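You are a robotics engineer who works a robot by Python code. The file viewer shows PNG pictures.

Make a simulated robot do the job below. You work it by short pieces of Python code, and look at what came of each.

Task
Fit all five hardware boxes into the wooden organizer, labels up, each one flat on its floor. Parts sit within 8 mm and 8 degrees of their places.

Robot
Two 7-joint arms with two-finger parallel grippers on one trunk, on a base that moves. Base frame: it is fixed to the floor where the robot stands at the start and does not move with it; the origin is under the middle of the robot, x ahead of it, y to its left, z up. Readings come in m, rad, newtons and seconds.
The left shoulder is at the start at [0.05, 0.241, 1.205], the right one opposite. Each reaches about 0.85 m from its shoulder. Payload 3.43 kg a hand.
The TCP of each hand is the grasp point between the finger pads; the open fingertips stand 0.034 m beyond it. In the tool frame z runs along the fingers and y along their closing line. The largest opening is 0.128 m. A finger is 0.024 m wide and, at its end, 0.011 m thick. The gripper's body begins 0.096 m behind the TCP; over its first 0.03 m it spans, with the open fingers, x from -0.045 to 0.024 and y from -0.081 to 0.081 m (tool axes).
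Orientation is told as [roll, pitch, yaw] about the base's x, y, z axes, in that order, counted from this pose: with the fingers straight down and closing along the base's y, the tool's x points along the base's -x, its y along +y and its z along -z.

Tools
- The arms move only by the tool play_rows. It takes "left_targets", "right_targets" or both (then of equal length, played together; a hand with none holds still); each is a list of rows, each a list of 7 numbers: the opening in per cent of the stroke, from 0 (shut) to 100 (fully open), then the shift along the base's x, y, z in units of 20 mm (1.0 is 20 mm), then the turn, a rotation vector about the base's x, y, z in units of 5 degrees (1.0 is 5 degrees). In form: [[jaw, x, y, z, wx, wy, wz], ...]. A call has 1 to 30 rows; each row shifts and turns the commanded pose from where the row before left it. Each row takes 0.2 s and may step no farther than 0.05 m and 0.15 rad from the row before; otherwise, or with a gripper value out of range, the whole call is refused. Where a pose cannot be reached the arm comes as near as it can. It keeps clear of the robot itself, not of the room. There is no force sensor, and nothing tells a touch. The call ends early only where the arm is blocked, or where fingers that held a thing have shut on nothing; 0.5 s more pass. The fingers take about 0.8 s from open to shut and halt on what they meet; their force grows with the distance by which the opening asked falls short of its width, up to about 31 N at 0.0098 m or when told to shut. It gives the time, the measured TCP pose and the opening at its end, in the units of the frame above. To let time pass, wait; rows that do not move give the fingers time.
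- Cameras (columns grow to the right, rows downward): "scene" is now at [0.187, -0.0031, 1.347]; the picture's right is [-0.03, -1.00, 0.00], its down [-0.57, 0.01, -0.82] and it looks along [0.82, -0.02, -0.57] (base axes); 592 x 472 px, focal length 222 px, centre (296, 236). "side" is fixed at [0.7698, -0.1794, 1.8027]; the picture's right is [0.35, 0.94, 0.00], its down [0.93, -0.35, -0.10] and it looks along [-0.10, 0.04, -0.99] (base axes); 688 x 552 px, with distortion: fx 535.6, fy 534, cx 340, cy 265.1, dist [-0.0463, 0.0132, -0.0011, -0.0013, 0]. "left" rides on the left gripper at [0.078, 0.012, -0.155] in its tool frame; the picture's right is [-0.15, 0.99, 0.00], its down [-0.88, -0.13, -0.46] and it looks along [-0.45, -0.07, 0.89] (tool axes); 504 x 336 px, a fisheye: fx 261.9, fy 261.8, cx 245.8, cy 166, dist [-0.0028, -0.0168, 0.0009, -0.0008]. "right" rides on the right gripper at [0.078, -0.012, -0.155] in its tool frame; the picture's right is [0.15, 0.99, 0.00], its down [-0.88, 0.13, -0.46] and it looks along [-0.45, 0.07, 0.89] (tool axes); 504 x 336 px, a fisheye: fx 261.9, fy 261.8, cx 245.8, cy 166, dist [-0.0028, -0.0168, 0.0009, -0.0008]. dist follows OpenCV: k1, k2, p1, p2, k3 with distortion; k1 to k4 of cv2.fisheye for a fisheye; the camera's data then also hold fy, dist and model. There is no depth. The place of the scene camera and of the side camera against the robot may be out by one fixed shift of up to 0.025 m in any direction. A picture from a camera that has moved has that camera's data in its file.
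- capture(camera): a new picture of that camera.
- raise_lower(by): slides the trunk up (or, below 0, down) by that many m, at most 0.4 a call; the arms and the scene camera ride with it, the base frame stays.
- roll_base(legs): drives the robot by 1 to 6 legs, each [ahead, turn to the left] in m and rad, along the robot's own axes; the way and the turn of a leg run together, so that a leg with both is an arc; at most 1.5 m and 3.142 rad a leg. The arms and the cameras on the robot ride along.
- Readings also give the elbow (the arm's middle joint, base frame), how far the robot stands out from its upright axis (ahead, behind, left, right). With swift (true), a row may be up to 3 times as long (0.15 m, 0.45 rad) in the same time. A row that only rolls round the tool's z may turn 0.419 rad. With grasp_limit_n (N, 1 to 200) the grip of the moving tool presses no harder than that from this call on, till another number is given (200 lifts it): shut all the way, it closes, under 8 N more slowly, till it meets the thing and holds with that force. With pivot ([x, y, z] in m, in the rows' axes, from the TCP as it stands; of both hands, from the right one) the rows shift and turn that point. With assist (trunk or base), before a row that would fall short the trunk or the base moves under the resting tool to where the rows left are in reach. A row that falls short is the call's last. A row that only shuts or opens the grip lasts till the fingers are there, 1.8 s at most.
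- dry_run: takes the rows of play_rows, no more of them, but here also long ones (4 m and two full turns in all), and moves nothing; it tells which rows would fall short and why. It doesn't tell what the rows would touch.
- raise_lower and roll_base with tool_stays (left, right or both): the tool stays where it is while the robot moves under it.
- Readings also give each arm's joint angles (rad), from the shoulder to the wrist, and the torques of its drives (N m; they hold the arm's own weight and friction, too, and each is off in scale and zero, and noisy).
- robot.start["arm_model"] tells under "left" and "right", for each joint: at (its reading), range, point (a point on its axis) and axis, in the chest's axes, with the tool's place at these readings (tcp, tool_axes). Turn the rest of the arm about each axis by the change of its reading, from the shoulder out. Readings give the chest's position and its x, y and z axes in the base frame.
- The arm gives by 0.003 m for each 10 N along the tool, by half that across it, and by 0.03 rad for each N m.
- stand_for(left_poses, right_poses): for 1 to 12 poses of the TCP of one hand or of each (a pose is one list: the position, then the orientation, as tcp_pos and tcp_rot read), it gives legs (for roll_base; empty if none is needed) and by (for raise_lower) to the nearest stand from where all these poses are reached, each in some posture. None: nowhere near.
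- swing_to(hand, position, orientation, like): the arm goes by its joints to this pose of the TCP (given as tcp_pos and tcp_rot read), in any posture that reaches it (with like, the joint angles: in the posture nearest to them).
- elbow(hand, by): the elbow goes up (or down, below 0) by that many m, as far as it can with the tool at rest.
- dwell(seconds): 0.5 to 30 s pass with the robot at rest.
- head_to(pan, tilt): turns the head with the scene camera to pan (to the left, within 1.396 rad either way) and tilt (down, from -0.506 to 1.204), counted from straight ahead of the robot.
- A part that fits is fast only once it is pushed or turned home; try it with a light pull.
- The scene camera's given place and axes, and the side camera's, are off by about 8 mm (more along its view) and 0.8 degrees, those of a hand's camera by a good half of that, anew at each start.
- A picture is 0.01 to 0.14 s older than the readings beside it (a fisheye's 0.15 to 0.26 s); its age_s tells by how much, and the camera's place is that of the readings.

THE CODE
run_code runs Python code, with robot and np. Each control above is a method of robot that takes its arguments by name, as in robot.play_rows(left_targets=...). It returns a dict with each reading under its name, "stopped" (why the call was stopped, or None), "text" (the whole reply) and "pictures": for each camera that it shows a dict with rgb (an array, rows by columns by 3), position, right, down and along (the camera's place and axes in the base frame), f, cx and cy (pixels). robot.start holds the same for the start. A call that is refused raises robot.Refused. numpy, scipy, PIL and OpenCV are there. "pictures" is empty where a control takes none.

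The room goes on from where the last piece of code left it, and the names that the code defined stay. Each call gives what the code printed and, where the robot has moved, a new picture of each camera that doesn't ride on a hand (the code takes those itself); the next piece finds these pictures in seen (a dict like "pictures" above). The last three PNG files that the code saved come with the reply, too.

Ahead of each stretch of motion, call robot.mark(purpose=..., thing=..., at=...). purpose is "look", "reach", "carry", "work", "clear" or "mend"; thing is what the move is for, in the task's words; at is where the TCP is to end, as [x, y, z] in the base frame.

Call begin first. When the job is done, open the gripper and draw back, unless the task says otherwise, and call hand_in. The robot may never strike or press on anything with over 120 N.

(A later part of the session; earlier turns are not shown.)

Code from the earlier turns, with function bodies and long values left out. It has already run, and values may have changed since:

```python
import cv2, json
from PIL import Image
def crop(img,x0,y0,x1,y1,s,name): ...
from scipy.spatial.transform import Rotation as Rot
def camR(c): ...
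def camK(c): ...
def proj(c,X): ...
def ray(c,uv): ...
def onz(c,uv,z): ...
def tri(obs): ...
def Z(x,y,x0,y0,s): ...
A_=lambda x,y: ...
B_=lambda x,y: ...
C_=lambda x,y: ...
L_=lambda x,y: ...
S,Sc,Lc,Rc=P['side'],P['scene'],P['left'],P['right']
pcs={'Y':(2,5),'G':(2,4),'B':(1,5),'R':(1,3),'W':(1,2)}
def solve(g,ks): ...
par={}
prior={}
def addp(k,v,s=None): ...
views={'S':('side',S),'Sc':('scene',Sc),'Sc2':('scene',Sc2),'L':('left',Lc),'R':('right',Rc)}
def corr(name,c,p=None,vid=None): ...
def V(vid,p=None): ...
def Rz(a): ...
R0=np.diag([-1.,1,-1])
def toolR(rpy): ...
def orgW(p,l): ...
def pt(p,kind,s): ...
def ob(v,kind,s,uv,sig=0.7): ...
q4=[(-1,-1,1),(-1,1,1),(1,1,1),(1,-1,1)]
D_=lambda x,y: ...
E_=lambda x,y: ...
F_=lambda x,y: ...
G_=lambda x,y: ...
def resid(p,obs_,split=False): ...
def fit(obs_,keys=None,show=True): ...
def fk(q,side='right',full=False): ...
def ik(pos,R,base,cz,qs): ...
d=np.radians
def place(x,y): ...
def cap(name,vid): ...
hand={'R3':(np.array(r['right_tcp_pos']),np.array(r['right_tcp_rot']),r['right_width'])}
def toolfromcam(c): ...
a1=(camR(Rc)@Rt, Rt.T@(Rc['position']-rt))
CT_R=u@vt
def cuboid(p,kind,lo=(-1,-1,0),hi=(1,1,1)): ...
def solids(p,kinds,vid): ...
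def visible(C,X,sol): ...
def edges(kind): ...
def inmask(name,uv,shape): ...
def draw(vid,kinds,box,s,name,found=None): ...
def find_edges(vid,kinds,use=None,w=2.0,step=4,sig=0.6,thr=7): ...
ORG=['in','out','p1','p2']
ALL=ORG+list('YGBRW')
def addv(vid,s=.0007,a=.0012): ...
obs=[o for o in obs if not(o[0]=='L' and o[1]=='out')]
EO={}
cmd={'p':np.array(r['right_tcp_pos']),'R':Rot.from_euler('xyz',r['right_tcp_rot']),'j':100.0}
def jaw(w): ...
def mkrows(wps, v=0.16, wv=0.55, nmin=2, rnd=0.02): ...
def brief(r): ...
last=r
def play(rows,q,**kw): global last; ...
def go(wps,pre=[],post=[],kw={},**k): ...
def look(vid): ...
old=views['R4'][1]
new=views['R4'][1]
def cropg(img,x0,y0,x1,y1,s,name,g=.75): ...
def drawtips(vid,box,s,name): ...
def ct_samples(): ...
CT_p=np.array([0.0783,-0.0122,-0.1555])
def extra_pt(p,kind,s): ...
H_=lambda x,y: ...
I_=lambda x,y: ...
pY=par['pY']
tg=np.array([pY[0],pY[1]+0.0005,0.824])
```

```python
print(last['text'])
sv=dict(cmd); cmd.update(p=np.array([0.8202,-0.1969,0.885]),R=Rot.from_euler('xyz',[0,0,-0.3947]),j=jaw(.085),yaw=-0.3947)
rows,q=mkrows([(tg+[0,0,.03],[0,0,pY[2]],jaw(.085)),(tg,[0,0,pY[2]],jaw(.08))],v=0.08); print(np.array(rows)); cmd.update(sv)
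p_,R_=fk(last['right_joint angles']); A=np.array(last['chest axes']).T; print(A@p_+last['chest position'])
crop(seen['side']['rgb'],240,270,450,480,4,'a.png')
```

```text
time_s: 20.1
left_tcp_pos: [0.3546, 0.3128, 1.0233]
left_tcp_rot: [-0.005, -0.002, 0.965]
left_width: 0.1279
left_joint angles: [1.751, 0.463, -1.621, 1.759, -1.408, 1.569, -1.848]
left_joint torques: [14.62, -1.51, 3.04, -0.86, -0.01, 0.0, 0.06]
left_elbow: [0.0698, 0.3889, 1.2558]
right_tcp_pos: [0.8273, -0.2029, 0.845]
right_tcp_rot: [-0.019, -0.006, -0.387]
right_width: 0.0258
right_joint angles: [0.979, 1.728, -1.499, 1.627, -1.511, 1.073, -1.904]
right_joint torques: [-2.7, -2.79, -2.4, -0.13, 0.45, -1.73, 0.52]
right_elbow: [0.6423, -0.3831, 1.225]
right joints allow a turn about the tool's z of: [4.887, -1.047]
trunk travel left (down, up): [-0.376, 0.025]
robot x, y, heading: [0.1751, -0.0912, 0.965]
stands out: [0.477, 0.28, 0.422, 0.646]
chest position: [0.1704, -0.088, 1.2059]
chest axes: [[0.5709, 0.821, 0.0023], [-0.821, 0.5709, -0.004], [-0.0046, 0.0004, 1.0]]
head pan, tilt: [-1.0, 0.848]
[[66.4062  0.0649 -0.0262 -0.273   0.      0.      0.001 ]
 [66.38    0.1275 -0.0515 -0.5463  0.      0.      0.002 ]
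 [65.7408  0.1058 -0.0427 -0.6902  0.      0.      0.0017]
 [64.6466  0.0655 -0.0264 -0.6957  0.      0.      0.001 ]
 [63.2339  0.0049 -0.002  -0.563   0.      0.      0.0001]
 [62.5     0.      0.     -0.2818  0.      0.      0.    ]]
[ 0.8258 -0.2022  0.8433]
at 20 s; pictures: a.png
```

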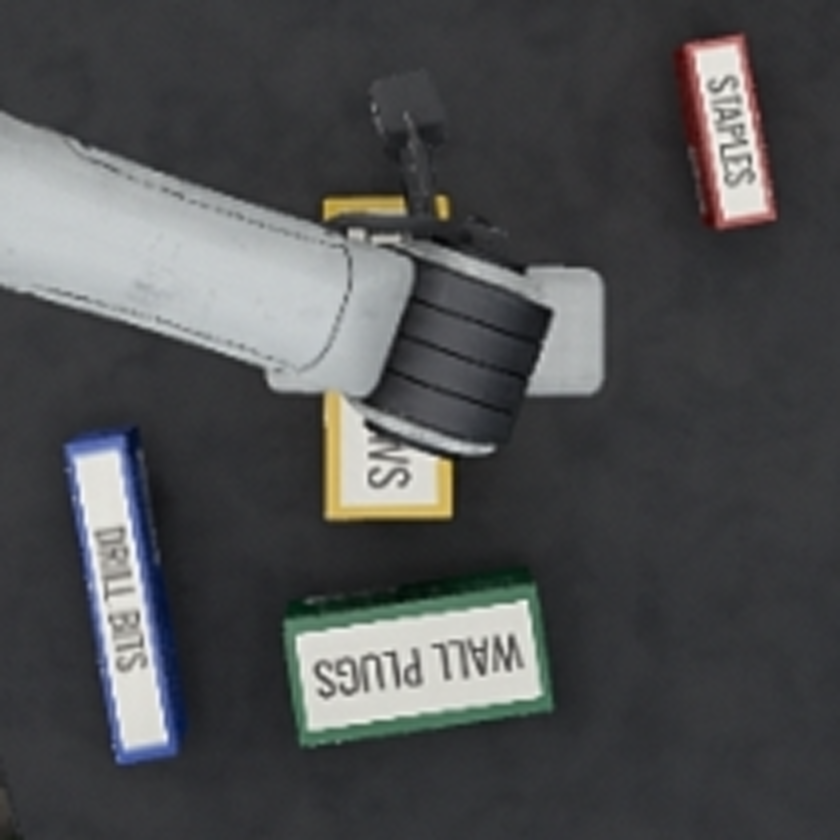

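```python
# keep the old pose for old pictures: rename to kind 'Y0'
_pt=pt
def pt(p,kind,s):
    if kind[0] in 'YGBRW' and len(kind)>1:
        s=np.atleast_2d(np.array(s,float)); dd=p['d'+kind[0]]; q=p['p'+kind]; z0=p['zt'][0]+(p['orgd'][4] if kind[1]=='i' else 0)
        return (s*[dd[0]/2,dd[1]/2,dd[2]])@Rz(q[2]).T+[q[0],q[1],z0]
    return _pt(p,kind,s)
views['S2']=('side',seen['side'])
addp('pY2',par['pY']+[.018,-.028,.03],[.05,.05,.2])
J_=lambda x,y:Z(x,y,240,270,4)
o2=[]
ob('S2','Y2',q4,[J_(323,198),J_(450,196),J_(453,518),J_(325,520)],.5)
ob('R5','Y2',[q4[0],q4[1],q4[2]],[L_(576,231),L_(817,257),L_(745,725)],.7)
fit(obs[-2:],keys=['pY2'])
pY=par['pY2']
robot.mark(purpose="mend",thing="deck screws box",at=[float(pY[0]),float(pY[1]),0.824])
cmd['j']=jaw(.026)
go([(cmd['p']+[0,0,.035],[0,0,cmd['yaw']],jaw(.026)),(cmd['p']+[0.003,-.004,.045],[0,0,cmd['yaw']],jaw(.05)),([pY[0],pY[1],0.866],[0,0,pY[2]],jaw(.095))],v=0.07,rnd=.006)
look('R6'); ALL=ORG+['Y2']+list('GBRW'); draw('R6',ALL,(0,0,504,280),3,'a.png')
```

```text
pY2 [ 0.8442 -0.2273 -0.3595] +- [0.0003 0.0003 0.0038]
rms 0.7900566022162038
stopped None t 22.8 pos [0.8446, -0.2273, 0.8649] rot [ -0.06   0.11 -20.45] w 0.0947 q [1.042, 1.792, -1.506, 1.588, -1.454, 1.121, -2.047] tau [2.25, 6.6, 3.43, -1.55, 0.07, -0.04, -0.05] elbow [0.6351, -0.3952, 1.2315] chest [0.1774, -0.0883, 1.2053]
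  cmd [ 0.8442 -0.2273  0.866 ] [  0.    0.  -20.6]
at 23 s; pictures: scene, side, a.png
```

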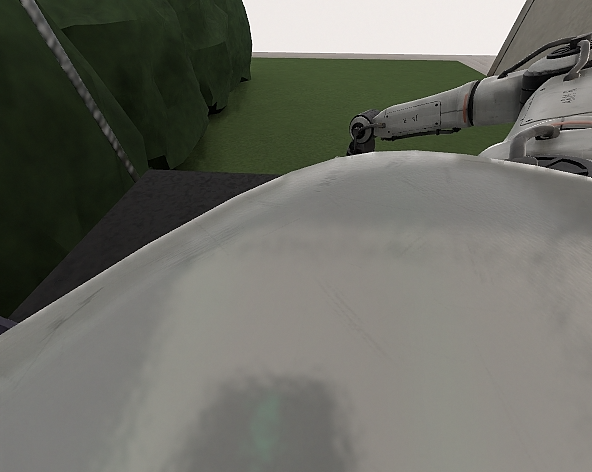

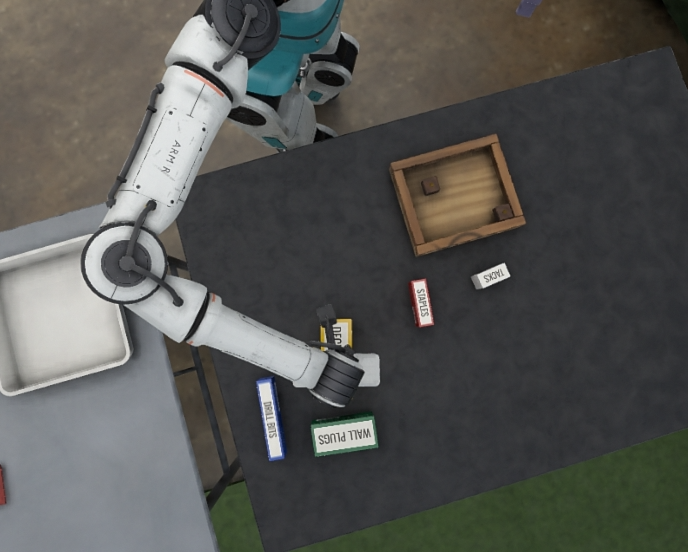

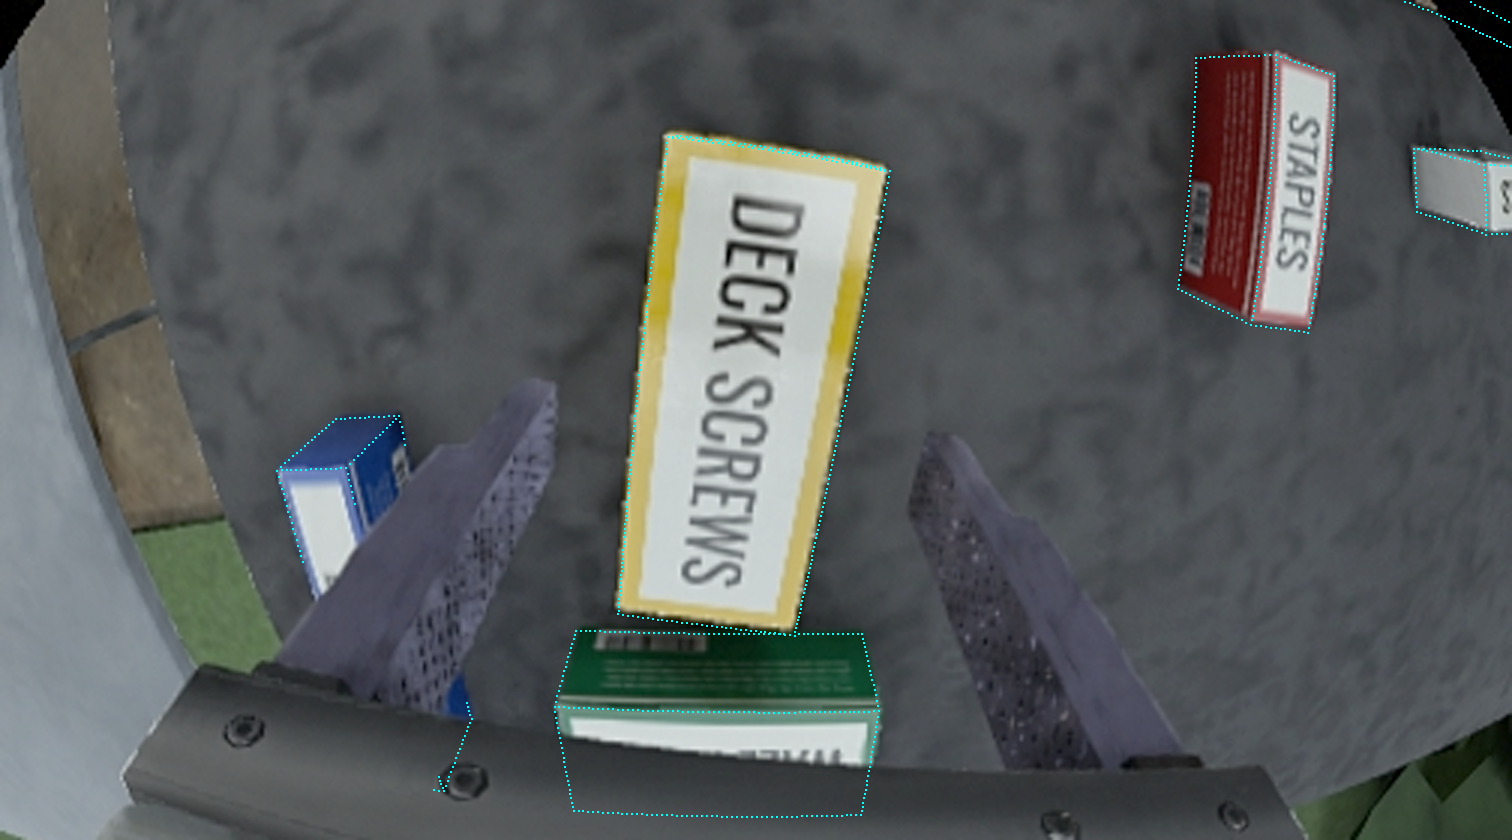

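```python
robot.mark(purpose="reach",thing="deck screws box",at=[0.8428,-0.2272,0.8245])
tg=np.array([0.8428,-0.2272,0.8245])
r=go([(tg,[0,0,pY[2]],jaw(.09))],v=0.07)
def grip(j=0,**kw):
    e=cmd['R'].as_euler('xyz'); e[2]=cmd['yaw']; return play([[j,0,0,0,0,0,0]],np.r_[cmd['p'],e,j],**kw)
if np.linalg.norm(np.array(r['right_tcp_pos'])-tg)<0.004: grip(0,grasp_limit_n=25)
look('R7'); draw('R7',ALL,(0,0,504,280),3,'a.png')
```

```text
stopped None t 24.7 pos [0.842, -0.2282, 0.8252] rot [ -0.23   0.06 -20.57] w 0.0916 q [0.99, 1.733, -1.576, 1.543, -1.445, 1.0, -2.047] tau [3.28, 8.28, 3.3, -1.35, 0.06, 0.08, 0.03] elbow [0.6403, -0.3844, 1.2213] chest [0.1774, -0.0884, 1.2053]
  cmd [ 0.8428 -0.2272  0.8245] [  0.    0.  -20.6]
stopped None t 26.4 pos [0.8421, -0.228, 0.8254] rot [ -0.06   0.11 -20.57] w 0.0577 q [0.99, 1.731, -1.574, 1.543, -1.445, 1.0, -2.047] tau [2.27, 7.47, 2.56, -1.32, 0.17, -0.11, -0.13] elbow [0.6403, -0.3844, 1.2213] chest [0.1772, -0.0883, 1.2053]
  cmd [ 0.8428 -0.2272  0.8245] [  0.    0.  -20.6]
at 26 s; pictures: scene, side, a.png
```

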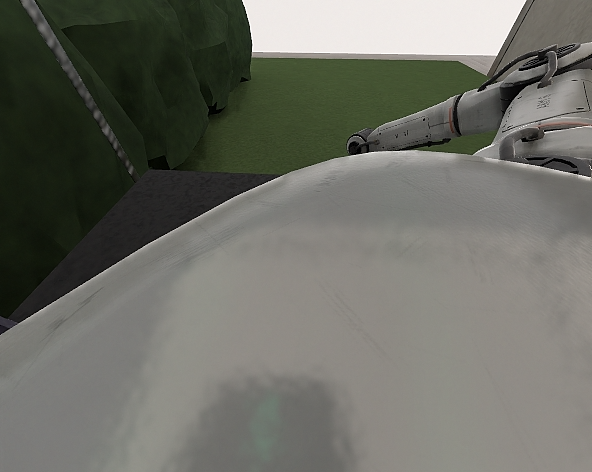

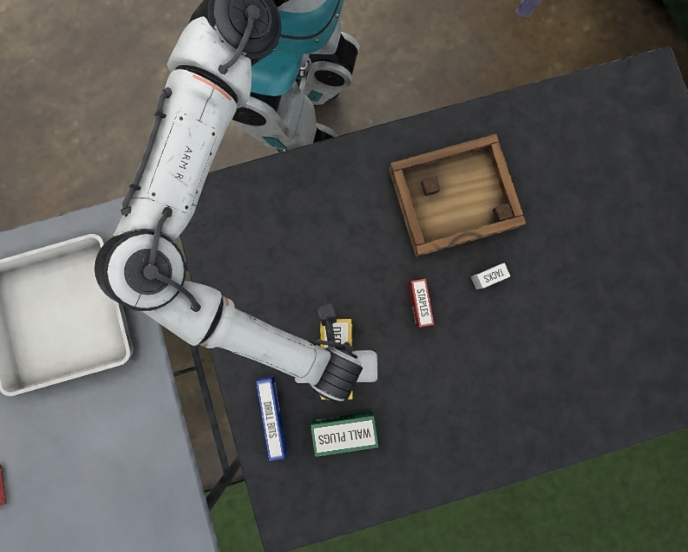

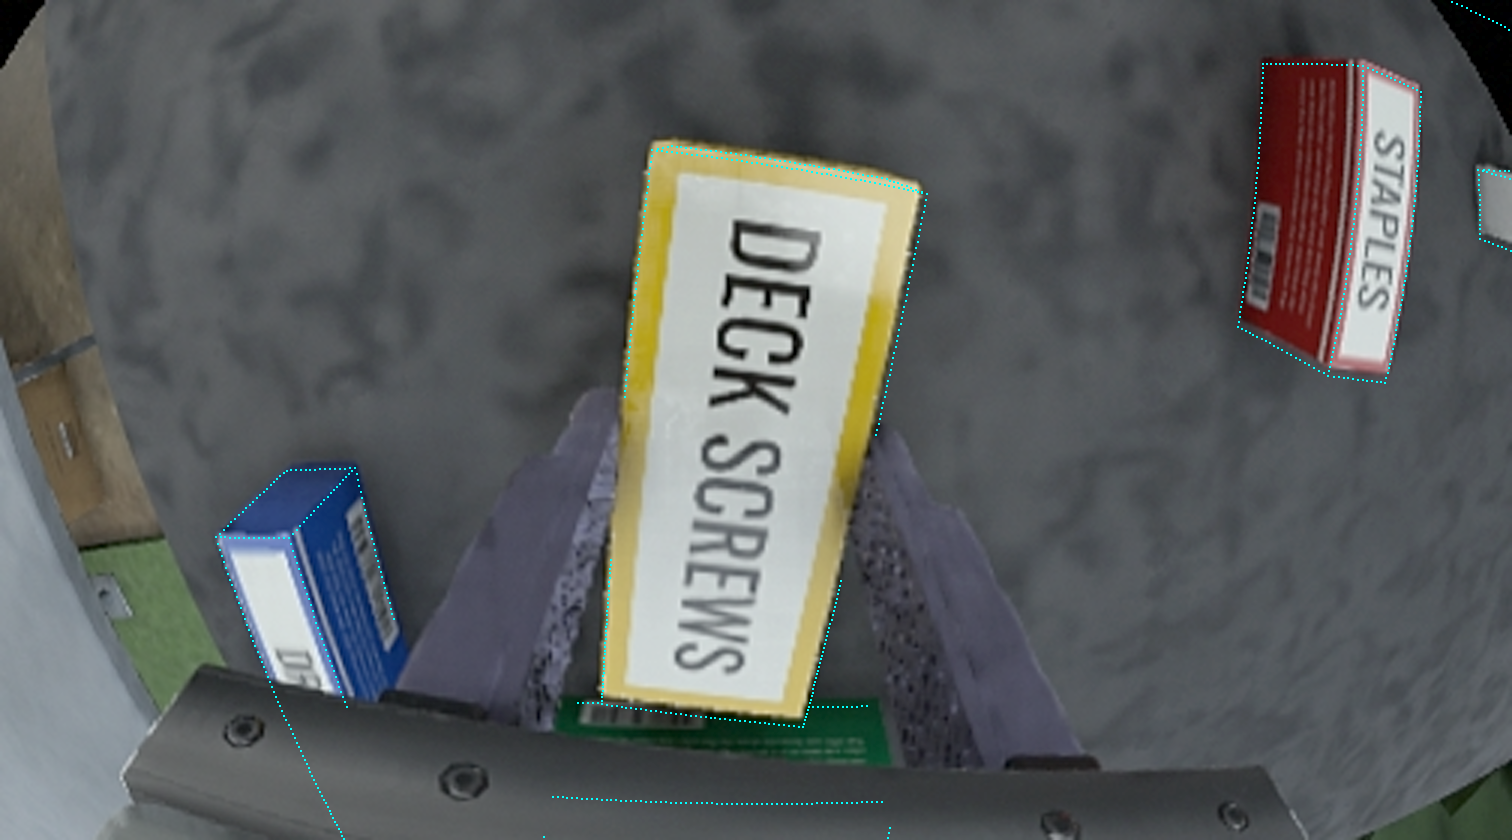

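```python
oy=par['org'][2]; xy=place(.015,.015)
robot.mark(purpose="carry",thing="deck screws box",at=[float(xy[0]),float(xy[1]),0.847])
p0=cmd['p'].copy(); y0=cmd['yaw']
mid=np.array([*(xy+(p0[:2]-xy)*0.08),0.905])
r=go([(p0+[0,0,.08],[0,0,y0],0),(mid,[0,0,oy-np.pi/2],0),([*xy,0.882],[0,0,oy-np.pi/2],0)],v=0.15,wv=.6)
look('R8'); ALL=ORG+list('GBRW'); draw('R8',ALL,(0,0,504,280),3,'a.png')
```

```text
stopped None t 30.7 pos [0.6503, 0.1195, 0.8815] rot [ -0.11   0.11 -95.28] w 0.0577 q [1.154, 0.96, -1.316, 1.838, -1.82, 1.543, 0.335] tau [11.57, 1.79, 5.14, 1.12, 0.03, 0.09, 0.03] elbow [0.7017, -0.1755, 1.1286] chest [0.1766, -0.0891, 1.2042]
  cmd [0.65   0.1202 0.882 ] [  0.     0.   -95.24]
at 31 s; pictures: scene, side, a.png
```

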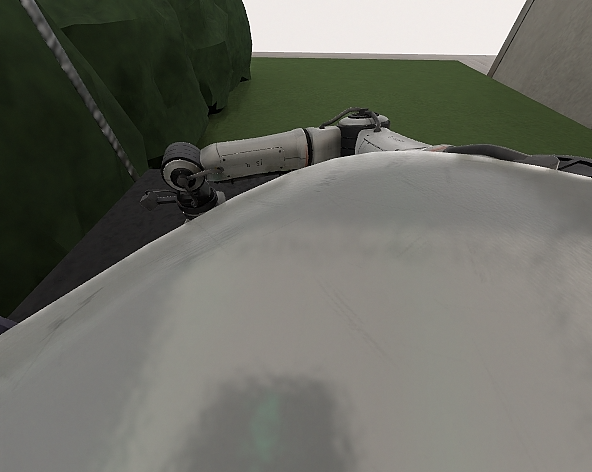

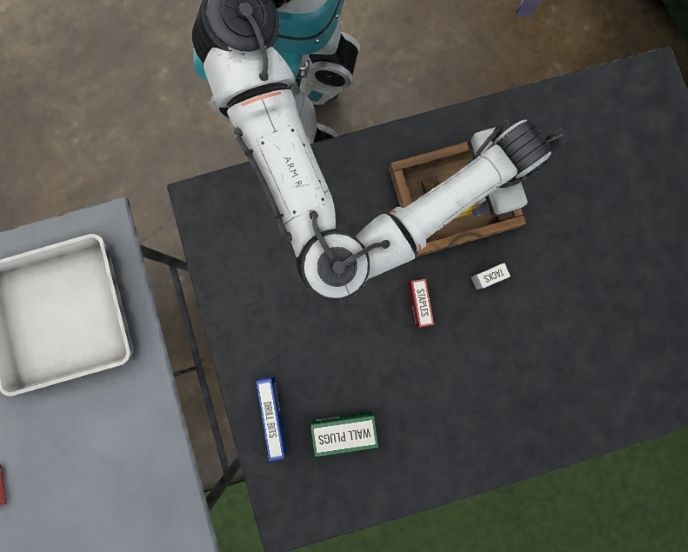

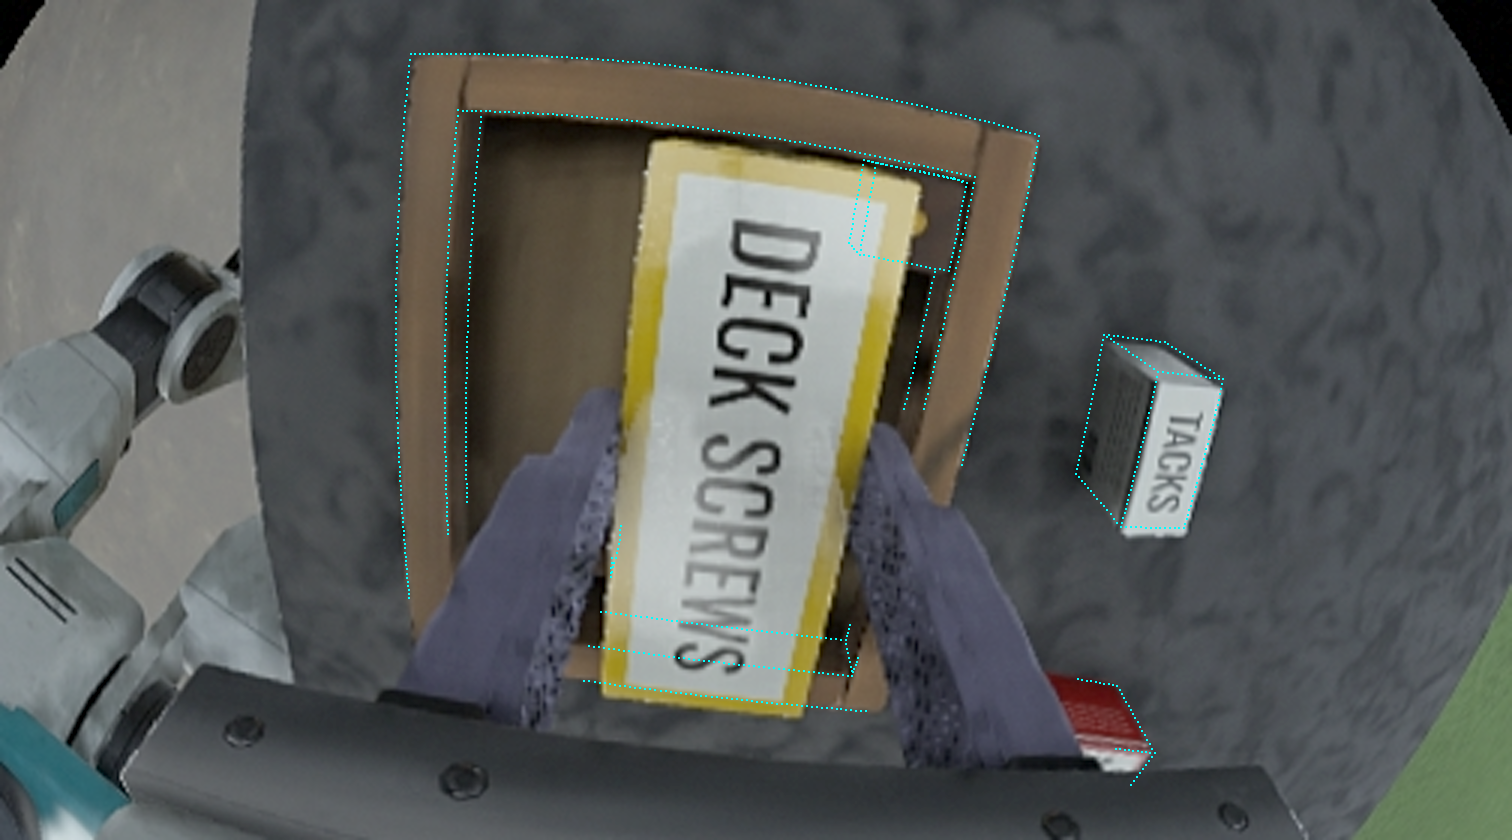

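```python
import time
for k,(a,b) in pcs.items(): addp('d'+k,[b*.03-.0015,a*.03-.0015,.048],[.0005,.0004,.0007])
addp('hY',[0,0,0.810-0.8252,0,0,0],[.003,.0004,.002,.004,.006,.006])
K8=ORG+list('GBRW')+['hY:R8']; t0=time.time()
def allobs(): return obs+sum(EO.values(),[])
def local(vid,K,use,keys,ws=(3,2,1.5),show=True):
    for w in ws:
        EO[vid]=find_edges(vid,K,use=use,w=w,step=6); fit(EO[vid],keys=keys,show=show and w==ws[-1])
local('R8',K8,ORG+['W','hY:R8'],['v_R8','hY'])
local('R7',ORG+list('GBRW')+['hY:R7'],['R','B','hY:R7'],['v_R7'])
local('R6',ORG+list('GBRW')+['Y2'],['R','B','G','W','Y2'],['v_R6'])
local('R4',ORG+list('GBRWY'),['R','G','W','Y'],['v_R4'])
fit(allobs()); print(time.time()-t0)
def inorg(kind,s=None):
    s=s or [(-1,-1,0),(-1,1,0),(1,1,0),(1,-1,0),(-1,-1,1),(-1,1,1),(1,1,1),(1,-1,1)]
    o=par['org']; return (pt(par,kind,s)-[o[0],o[1],par['zt'][0]])@Rz(o[2])*1000
print(np.round(inorg('hY:R8'),1)); print(np.round(inorg('p1')[4:],1),np.round(inorg('p2')[4:],1))
draw('R8',K8,(110,0,420,260),5,'a.png',EO['R8'])
```

```text
v_R8 [-0.0004  0.0008  0.001   0.0006  0.0005  0.0044] +- [0.0003 0.0003 0.0002 0.0011 0.001  0.0009]
hY [ 0.0002  0.     -0.0165 -0.0003 -0.0019  0.0022] +- [0.0007 0.0001 0.0006 0.0039 0.0054 0.0021]
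rms 0.8027162527905358
v_R7 [ 0.0017 -0.0014  0.0002  0.0002 -0.0005 -0.0007] +- [0.0002 0.0003 0.0002 0.001  0.0011 0.0007]
rms 0.7118740634109667
v_R6 [ 0.0011  0.0004 -0.0003 -0.0027 -0.0014 -0.0008] +- [0.0003 0.0003 0.0002 0.0009 0.001  0.0006]
rms 0.980416225018939
v_R4 [-0.0002  0.     -0.0006  0.0014  0.0007  0.0023] +- [0.0003 0.0003 0.0002 0.001  0.001  0.0007]
rms 0.883029459376874
c_side [-0.0056  0.009  -0.0192  0.0045  0.0045 -0.0111] +- [0.0035 0.0036 0.0013 0.0034 0.0035 0.0012]
c_scene [ 0.0063 -0.0009  0.01   -0.012   0.009   0.0106] +- [0.0033 0.0026 0.0013 0.0018 0.0018 0.0011]
s_scene [-0.0026 -0.0128 -0.0029] +- [0.0024 0.0034 0.0025]
c_left [0.0025 0.0028 0.0083 0.0049 0.0027 0.0069] +- [0.0022 0.0024 0.0022 0.0054 0.0047 0.0035]
c_right [ 0.0003 -0.0015  0.0014 -0.0042 -0.0014 -0.004 ] +- [0.0003 0.0004 0.0009 0.0017 0.0014 0.0013]
zt [0.7614] +- [0.001]
org [ 0.6333  0.1068 -0.0922] +- [0.0005 0.0004 0.0015]
orgd [0.1518 0.1819 0.0173 0.0444 0.0222] +- [0.0003 0.0003 0.0001 0.0005 0.0014]
post [ 0.0276  0.0452 -0.0307 -0.0456  0.0598  0.0747] +- [0.0004 0.0007 0.0003 0.0003 0.0004 0.0004]
pY [ 0.8271 -0.2001 -0.3948] +- [0.0005 0.0004 0.0022]
dY [0.1486 0.0584 0.0476] +- [0.0003 0.0002 0.0004]
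pG [ 0.9808 -0.2658  1.3438] +- [0.0006 0.0005 0.0035]
dG [0.1179 0.0585 0.0485] +- [0.0003 0.0003 0.0003]
pB [ 0.903  -0.3829 -0.1979] +- [0.0006 0.0006 0.0043]
dB [0.1485 0.0281 0.0479] +- [0.0004 0.0002 0.0004]
pR [ 0.8038 -0.0392 -0.209 ] +- [0.0005 0.0004 0.0032]
dR [0.0874 0.0278 0.0489] +- [0.0002 0.0002 0.0003]
pW [0.8056 0.1063 1.5928] +- [0.0005 0.0005 0.0059]
dW [0.0582 0.0282 0.0477] +- [0.0003 0.0002 0.0004]
tnr [ 0.394  -0.4195] +- [0.0016 0.0019]
tnl [0.4951 0.6655] +- [0.0021 0.0029]
v_R3 [-0.0004  0.0004 -0.      0.0009  0.0005 -0.0006] +- [0.0005 0.0006 0.0005 0.0011 0.001  0.0009]
v_Sc3 [-0.0007 -0.0001  0.0017  0.0001 -0.0018 -0.0008] +- [0.0017 0.0015 0.0014 0.0017 0.0016 0.0014]
v_R4 [-0.0008  0.0005 -0.0005  0.0011  0.001   0.0018] +- [0.0004 0.0004 0.0004 0.001  0.0011 0.0009]
fing [0.0115 0.001  0.0337] +- [0.0002 0.0003 0.0005]
v_R5 [-0.0004 -0.0006  0.0002 -0.0003  0.0001 -0.0003] +- [0.0005 0.0005 0.0006 0.0012 0.0011 0.0012]
pY2 [ 0.8436 -0.2281 -0.3597] +- [0.0005 0.0004 0.0024]
v_R6 [ 0.0005 -0.0002  0.0001 -0.0009 -0.0007 -0.001 ] +- [0.0004 0.0004 0.0004 0.001  0.0011 0.0008]
v_R7 [ 0.0011 -0.0005  0.0004 -0.0003 -0.0004 -0.0013] +- [0.0004 0.0005 0.0004 0.001  0.0011 0.0009]
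v_R8 [-0.0006  0.0008  0.0002  0.0006  0.0008  0.0016] +- [0.0005 0.0006 0.0004 0.0011 0.0011 0.001 ]
hY [-0.     -0.0001 -0.0161 -0.0001 -0.0022  0.003 ] +- [0.0007 0.0002 0.001  0.0038 0.0049 0.0019]
rms 0.5801136622117579
11.547603368759155
[[-12.4  87.3  56.2]
 [ 46.   87.5  56.1]
 [ 46.5 -61.1  56. ]
 [-11.9 -61.3  56.1]
 [-12.3  87.3 103.8]
 [ 46.1  87.5 103.6]
 [ 46.6 -61.1 103.6]
 [-11.8 -61.3 103.7]]
[[-44.5 -59.4  45.2]
 [-44.5 -31.8  45.2]
 [-17.  -31.8  45.2]
 [-17.  -59.4  45.2]] [[46.  60.9 45.2]
 [46.  88.5 45.2]
 [73.6 88.5 45.2]
 [73.6 60.9 45.2]]
at 31 s; pictures: a.png
```

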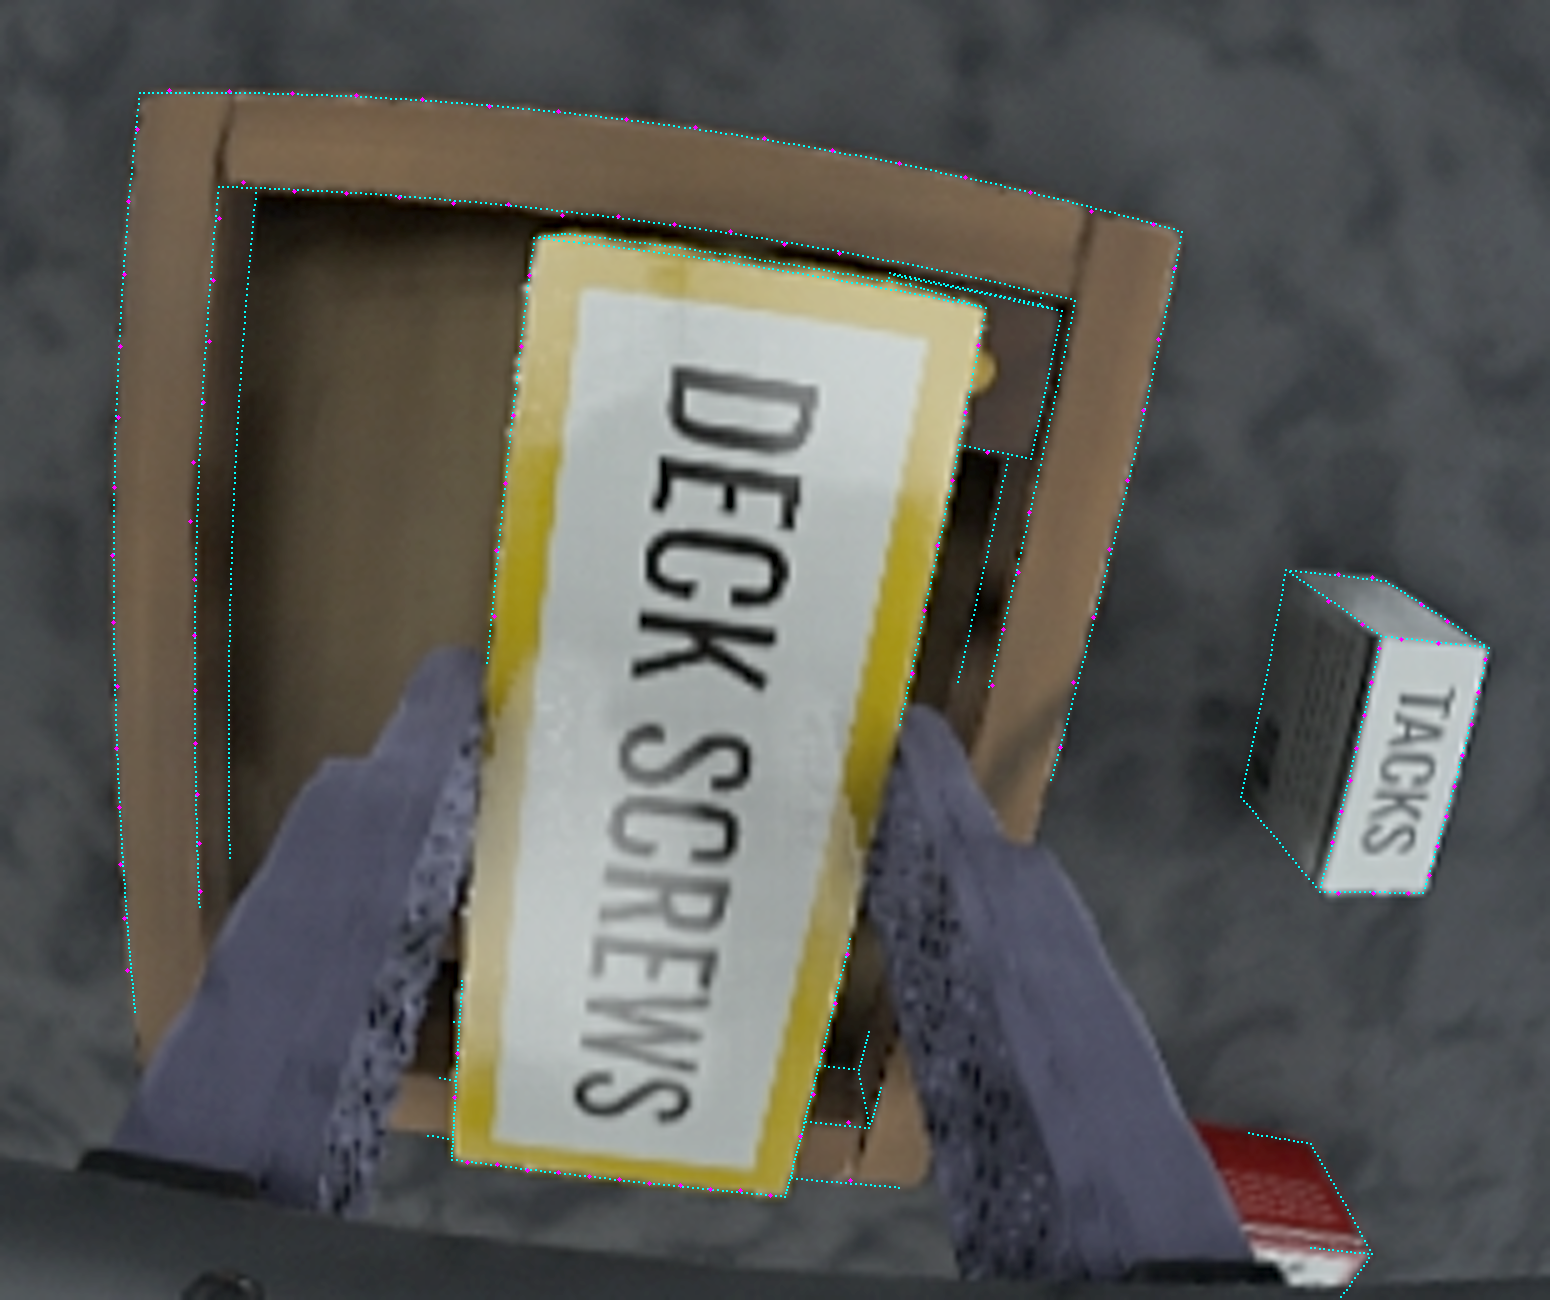

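```python
def dorg(dx,dy,dz): return Rz(par['org'][2])@np.array([dx,dy,dz])/1000
p0=cmd['p'].copy(); yw=cmd['yaw']-d(0.19)
r=go([(p0+dorg(-2.2,0.8,-6),[0,0,yw],0),(p0+dorg(-2.2,0.8,-19),[0,0,yw],0)],v=0.03,rnd=.002)
look('R9'); K9=ORG+list('GBRW')+['hY:R9']
local('R9',K9,ORG+['W','hY:R9'],['v_R9','hY'])
X=inorg('hY:R9'); print(np.round(X,1),X[:4].mean(0))
draw('R9',K9,(110,0,420,260),4,'a.png',EO['R9'])
```

```text
stopped None t 31.9 pos [0.6483, 0.1193, 0.8614] rot [ -0.11   0.   -95.28] w 0.0577 q [1.121, 0.946, -1.333, 1.819, -1.854, 1.506, 0.335] tau [11.82, 2.43, 5.08, 1.18, 0.09, -0.07, 0.0] elbow [0.7014, -0.1741, 1.1232] chest [0.1767, -0.0891, 1.2042]
  cmd [0.6479 0.1212 0.863 ] [  0.     0.   -95.43]
v_R9 [-0.0003  0.001   0.0022 -0.0011  0.0009 -0.003 ] +- [0.0003 0.0002 0.0002 0.001  0.001  0.0008]
hY [-0.0004 -0.0002 -0.0159 -0.0005 -0.0017  0.0026] +- [0.0007 0.0001 0.0006 0.0039 0.0054 0.0022]
rms 0.5927240679386795
[[-14.6  88.9  38.9]
 [ 43.8  88.8  38.7]
 [ 43.5 -59.8  38.9]
 [-14.9 -59.7  39. ]
 [-14.4  89.   86.4]
 [ 43.9  88.8  86.3]
 [ 43.6 -59.7  86.4]
 [-14.7 -59.6  86.6]] [14.4635 14.543  38.8594]
at 32 s; pictures: scene, side, a.png
```

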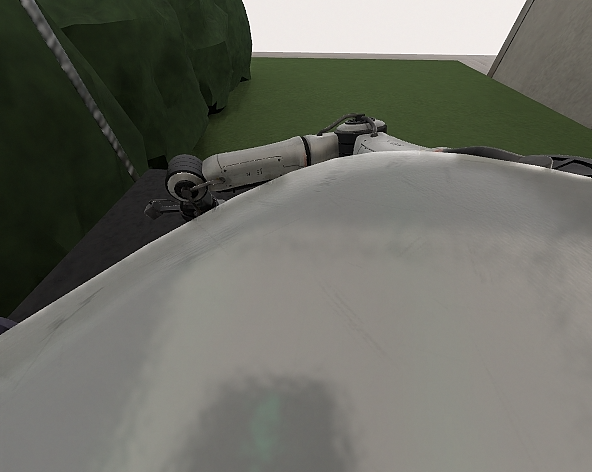

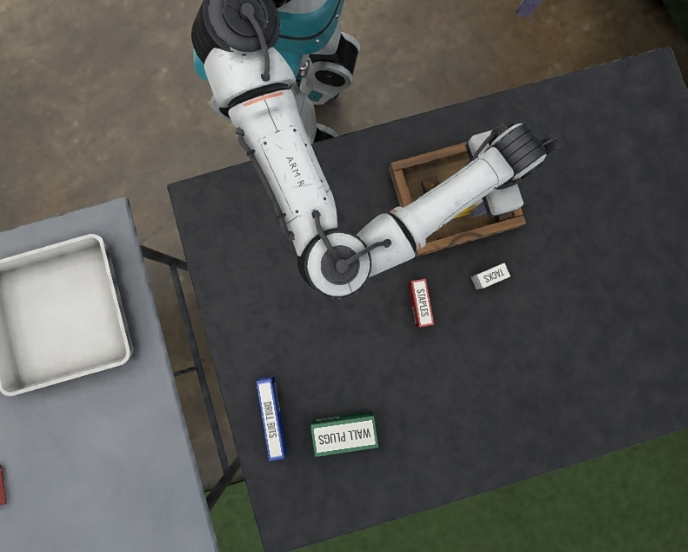

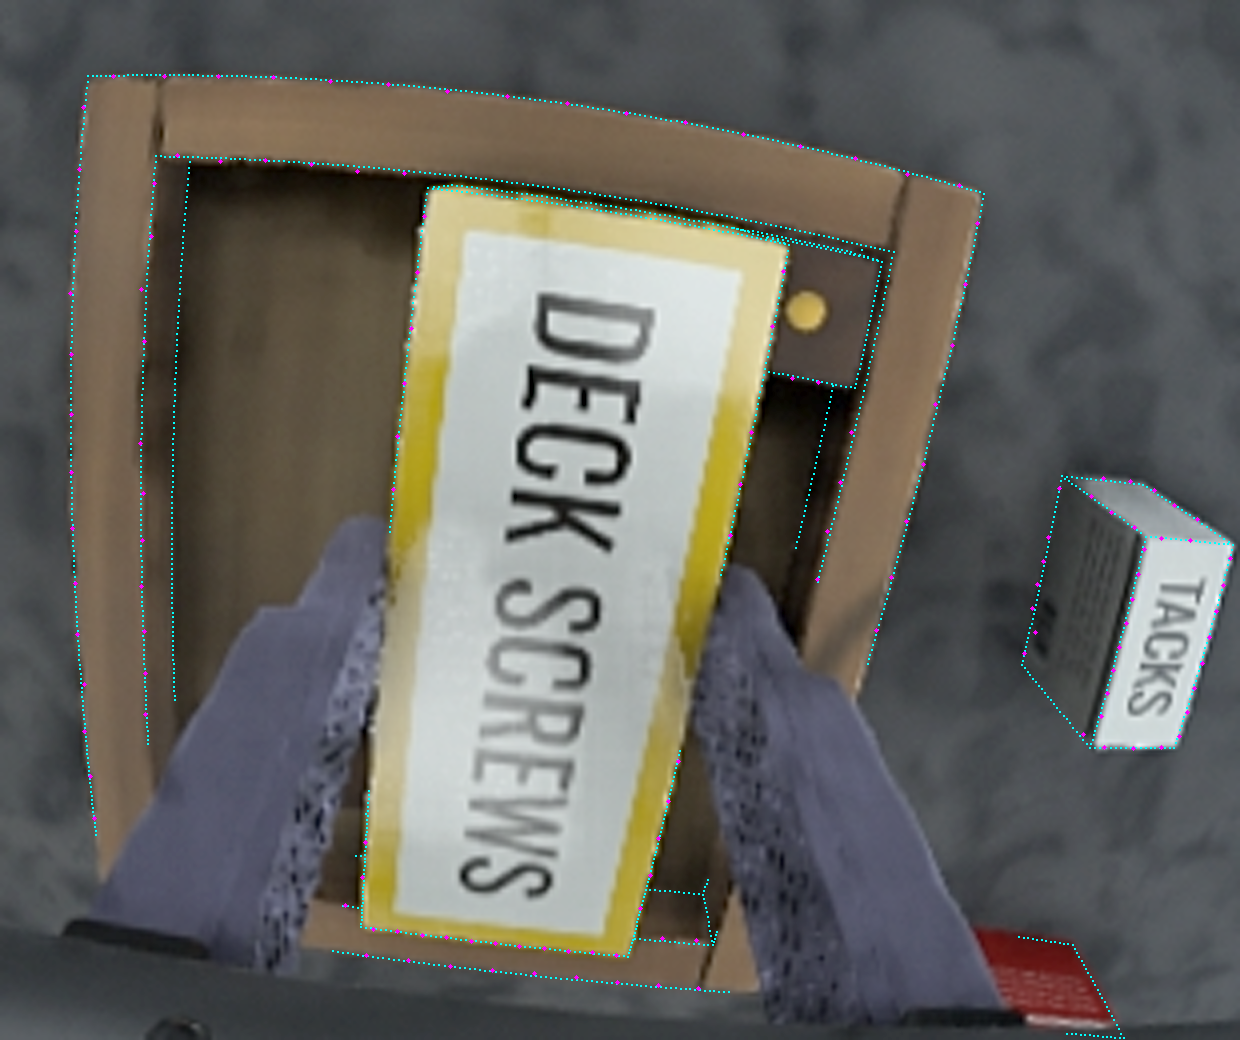

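```python
p0=cmd['p'].copy(); yw=cmd['yaw']+d(0.08)
r=go([(p0+dorg(0.4,0.8,-17.3),[0,0,yw],0)],v=0.03)
look('R10'); K=ORG+list('GBRW')+['hY:R10']
local('R10',K,ORG+['W','hY:R10'],['v_R10','hY'])
X=inorg('hY:R10'); print(np.round(X,1),X[:4].mean(0))
```

```text
stopped None t 33.1 pos [0.6503, 0.1202, 0.849] rot [ -0.11   0.11 -95.28] w 0.0577 q [1.098, 0.934, -1.344, 1.794, -1.874, 1.477, 0.326] tau [9.73, 2.87, 4.37, 1.04, -0.03, -0.24, -0.04] elbow [0.7014, -0.1749, 1.1169] chest [0.1762, -0.0893, 1.2043]
  cmd [0.6484 0.1219 0.8457] [  0.     0.   -95.35]
v_R10 [ 0.0007 -0.0007  0.0013 -0.0014  0.001  -0.0033] +- [0.0003 0.0002 0.0002 0.001  0.001  0.0007]
hY [-0.0002 -0.0001 -0.0159 -0.0006 -0.0018  0.003 ] +- [0.0007 0.0001 0.0006 0.0039 0.0054 0.0021]
rms 0.7279879725475465
[[-13.5  89.1  23.7]
 [ 44.9  89.   23.6]
 [ 44.6 -59.6  23.5]
 [-13.7 -59.5  23.6]
 [-13.4  89.1  71.2]
 [ 44.9  89.   71.2]
 [ 44.7 -59.6  71.1]
 [-13.7 -59.5  71.2]] [15.5612 14.7503 23.6024]
at 33 s; pictures: scene, side
```

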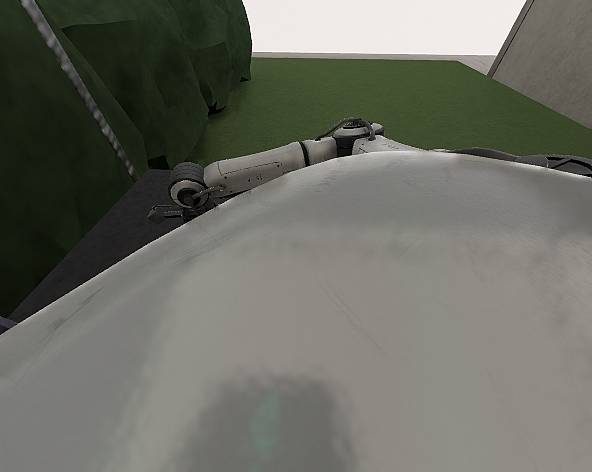

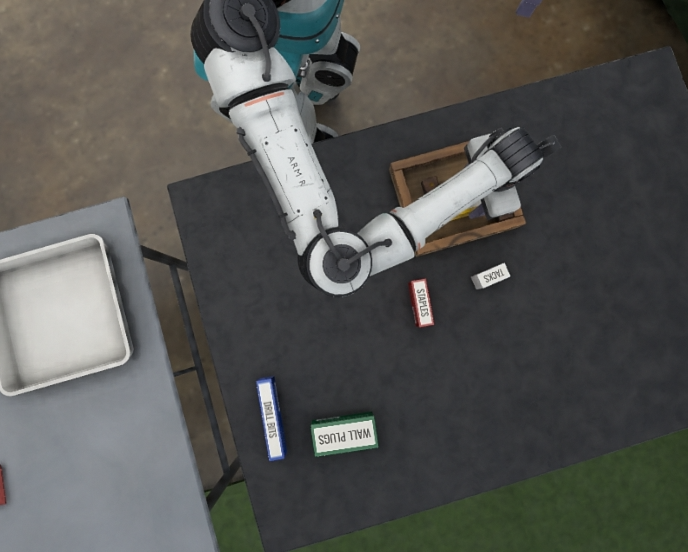

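```python
par['orgd'][4]=0.0238; prior['orgd'][0][4]=0.0238; prior['orgd'][1][4]=0.0005
X=pt(par,'hY:R10',[(0,0,0)])[0]; addp('pYi',[X[0],X[1],par['org'][2]-np.pi/2],[.005,.005,.03])
pG=par['pG']; p0=cmd['p'].copy(); y0=cmd['yaw']; yG=pG[2]-np.pi/2
up=[(p0+[0,0,.05],[0,0,y0],jaw(.085))]
toG=[([pG[0]-.03,pG[1]+.035,0.90],[0,0,yG],100),([pG[0],pG[1],0.868],[0,0,yG],100)]
rows,q=mkrows(up+toG+[([pG[0],pG[1],0.824],[0,0,yG],100)],v=.18,wv=.6); t=robot.dry_run(right_targets=rows)['text']; print(len(rows),t)
if t.startswith('every row'):
    robot.mark(purpose="clear",thing="deck screws box",at=[float(v) for v in up[0][0]])
    cmd['j']=jaw(.08); go(up,pre=[[jaw(.08),0,0,0,0,0,0]],v=.12)
    robot.mark(purpose="reach",thing="wall plugs box",at=[float(pG[0]),float(pG[1]),0.825])
    go(toG,v=.18,wv=.6)
    look('R11'); K=ORG+['Yi']+list('GBRW'); draw('R11',K,(0,0,504,280),3,'a.png')
```

```text
19 every row is in reach
stopped None t 35.0 pos [0.6484, 0.1189, 0.8948] rot [ -0.11   0.23 -95.17] w 0.0839 q [1.171, 0.956, -1.293, 1.848, -1.803, 1.576, 0.342] tau [9.67, 1.98, 3.78, 1.1, 0.04, 0.06, 0.01] elbow [0.7047, -0.176, 1.1305] chest [0.1763, -0.0892, 1.2042]
  cmd [0.6484 0.1219 0.8957] [  0.     0.   -95.35]
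stopped None t 38.7 pos [0.979, -0.2682, 0.8678] rot [  0.11   0.06 -12.83] w 0.1259 q [1.051, 1.386, -1.34, 0.635, -1.395, 1.332, -2.737] tau [5.08, 9.04, 2.19, -1.41, 0.02, -0.05, 0.01] elbow [0.6858, -0.3026, 1.1734] chest [0.176, -0.0889, 1.2057]
  cmd [ 0.9808 -0.2658  0.868 ] [  0.     0.   -13.01]
at 39 s; pictures: scene, side, a.png
```

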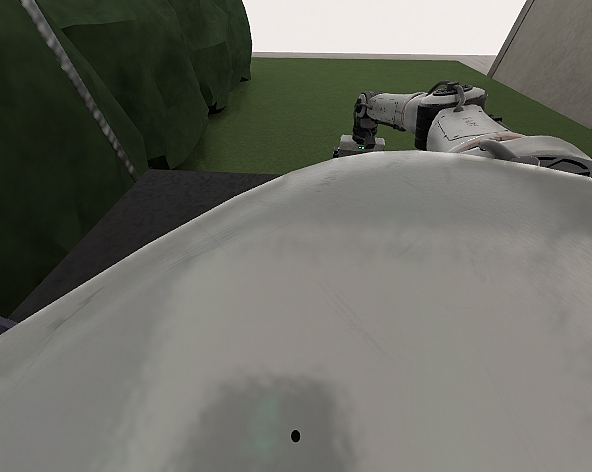

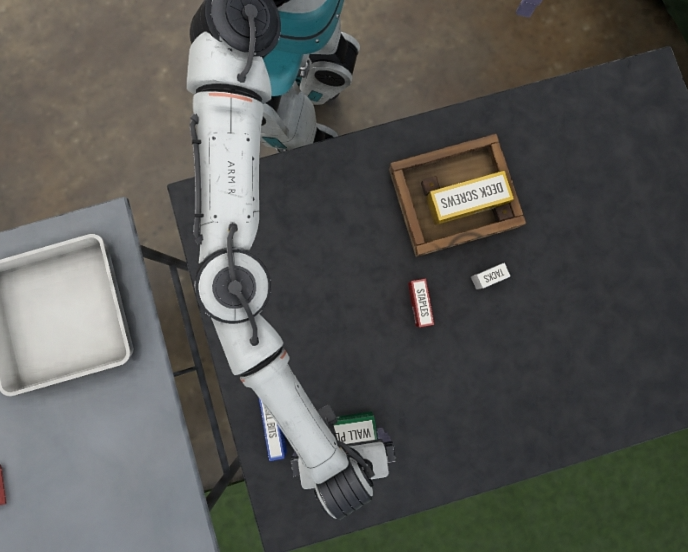

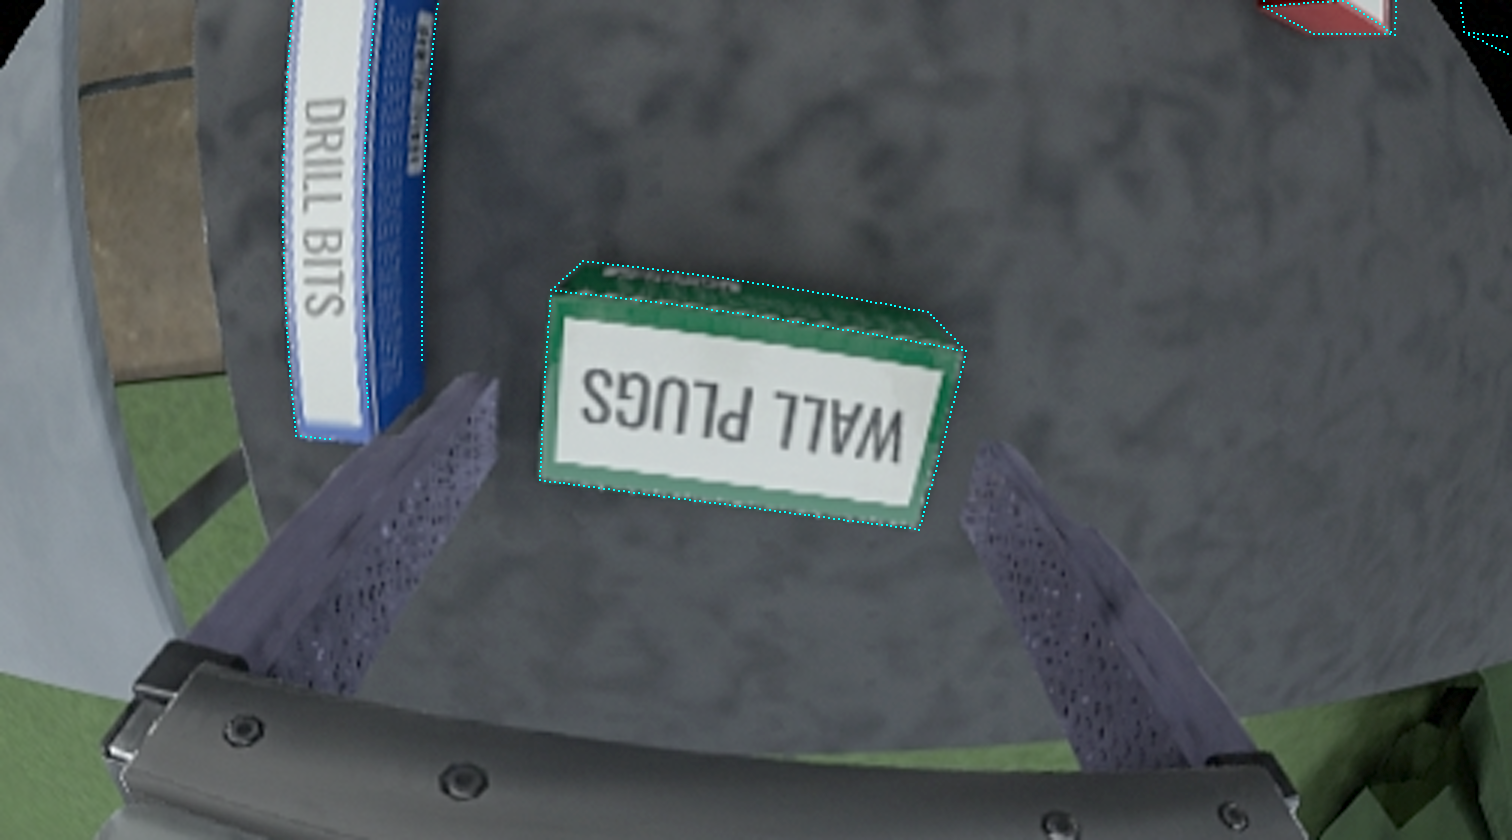

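```python
def truetool(vid):
    cT=V('T'); c=V(vid); R=camR(c).T@camR(cT); return c['position']-R@cT['position'],R
local('R11',K,['G','B'],['v_R11','pG'],show=False)
fit([o for o in allobs() if o[1] in('G','B') or o[0]=='R11'],keys=['v_R11','pG','pB'])
T,R=truetool('R11'); print(T,Rot.from_matrix(R@R0).as_euler('xyz',degrees=True),par['pG'][:2]-T[:2],np.degrees(par['pG'][2])-90)
views['S3']=('side',seen['side']); local('S3',K,['Yi'],['pYi'],ws=(1.5,1.2)); print(np.round(inorg('Yi')[:4],1))
draw('R11',K,(80,0,360,200),5,'a.png',EO['R11'])
```

```text
v_R11 [ 0.0005  0.0002  0.0008  0.0007  0.0005 -0.0015] +- [0.0003 0.0003 0.0003 0.0011 0.0011 0.0011]
pG [ 0.9808 -0.2658  1.3463] +- [0.0001 0.0001 0.0023]
pB [ 0.9032 -0.3829 -0.1952] +- [0.0002 0.0002 0.0023]
rms 0.6631081790790959
[ 0.9811 -0.2682  0.8676] [  0.0864   0.1904 -12.9535] [-0.0004  0.0024] -12.865523499816632
pYi [ 0.6504  0.1216 -1.6651] +- [0.0003 0.0004 0.0075]
rms 0.27041053929176473
[[-13.4  90.6  23.8]
 [ 45.   90.5  23.8]
 [ 44.7 -58.1  23.8]
 [-13.7 -57.9  23.8]]
at 39 s; pictures: a.png
```

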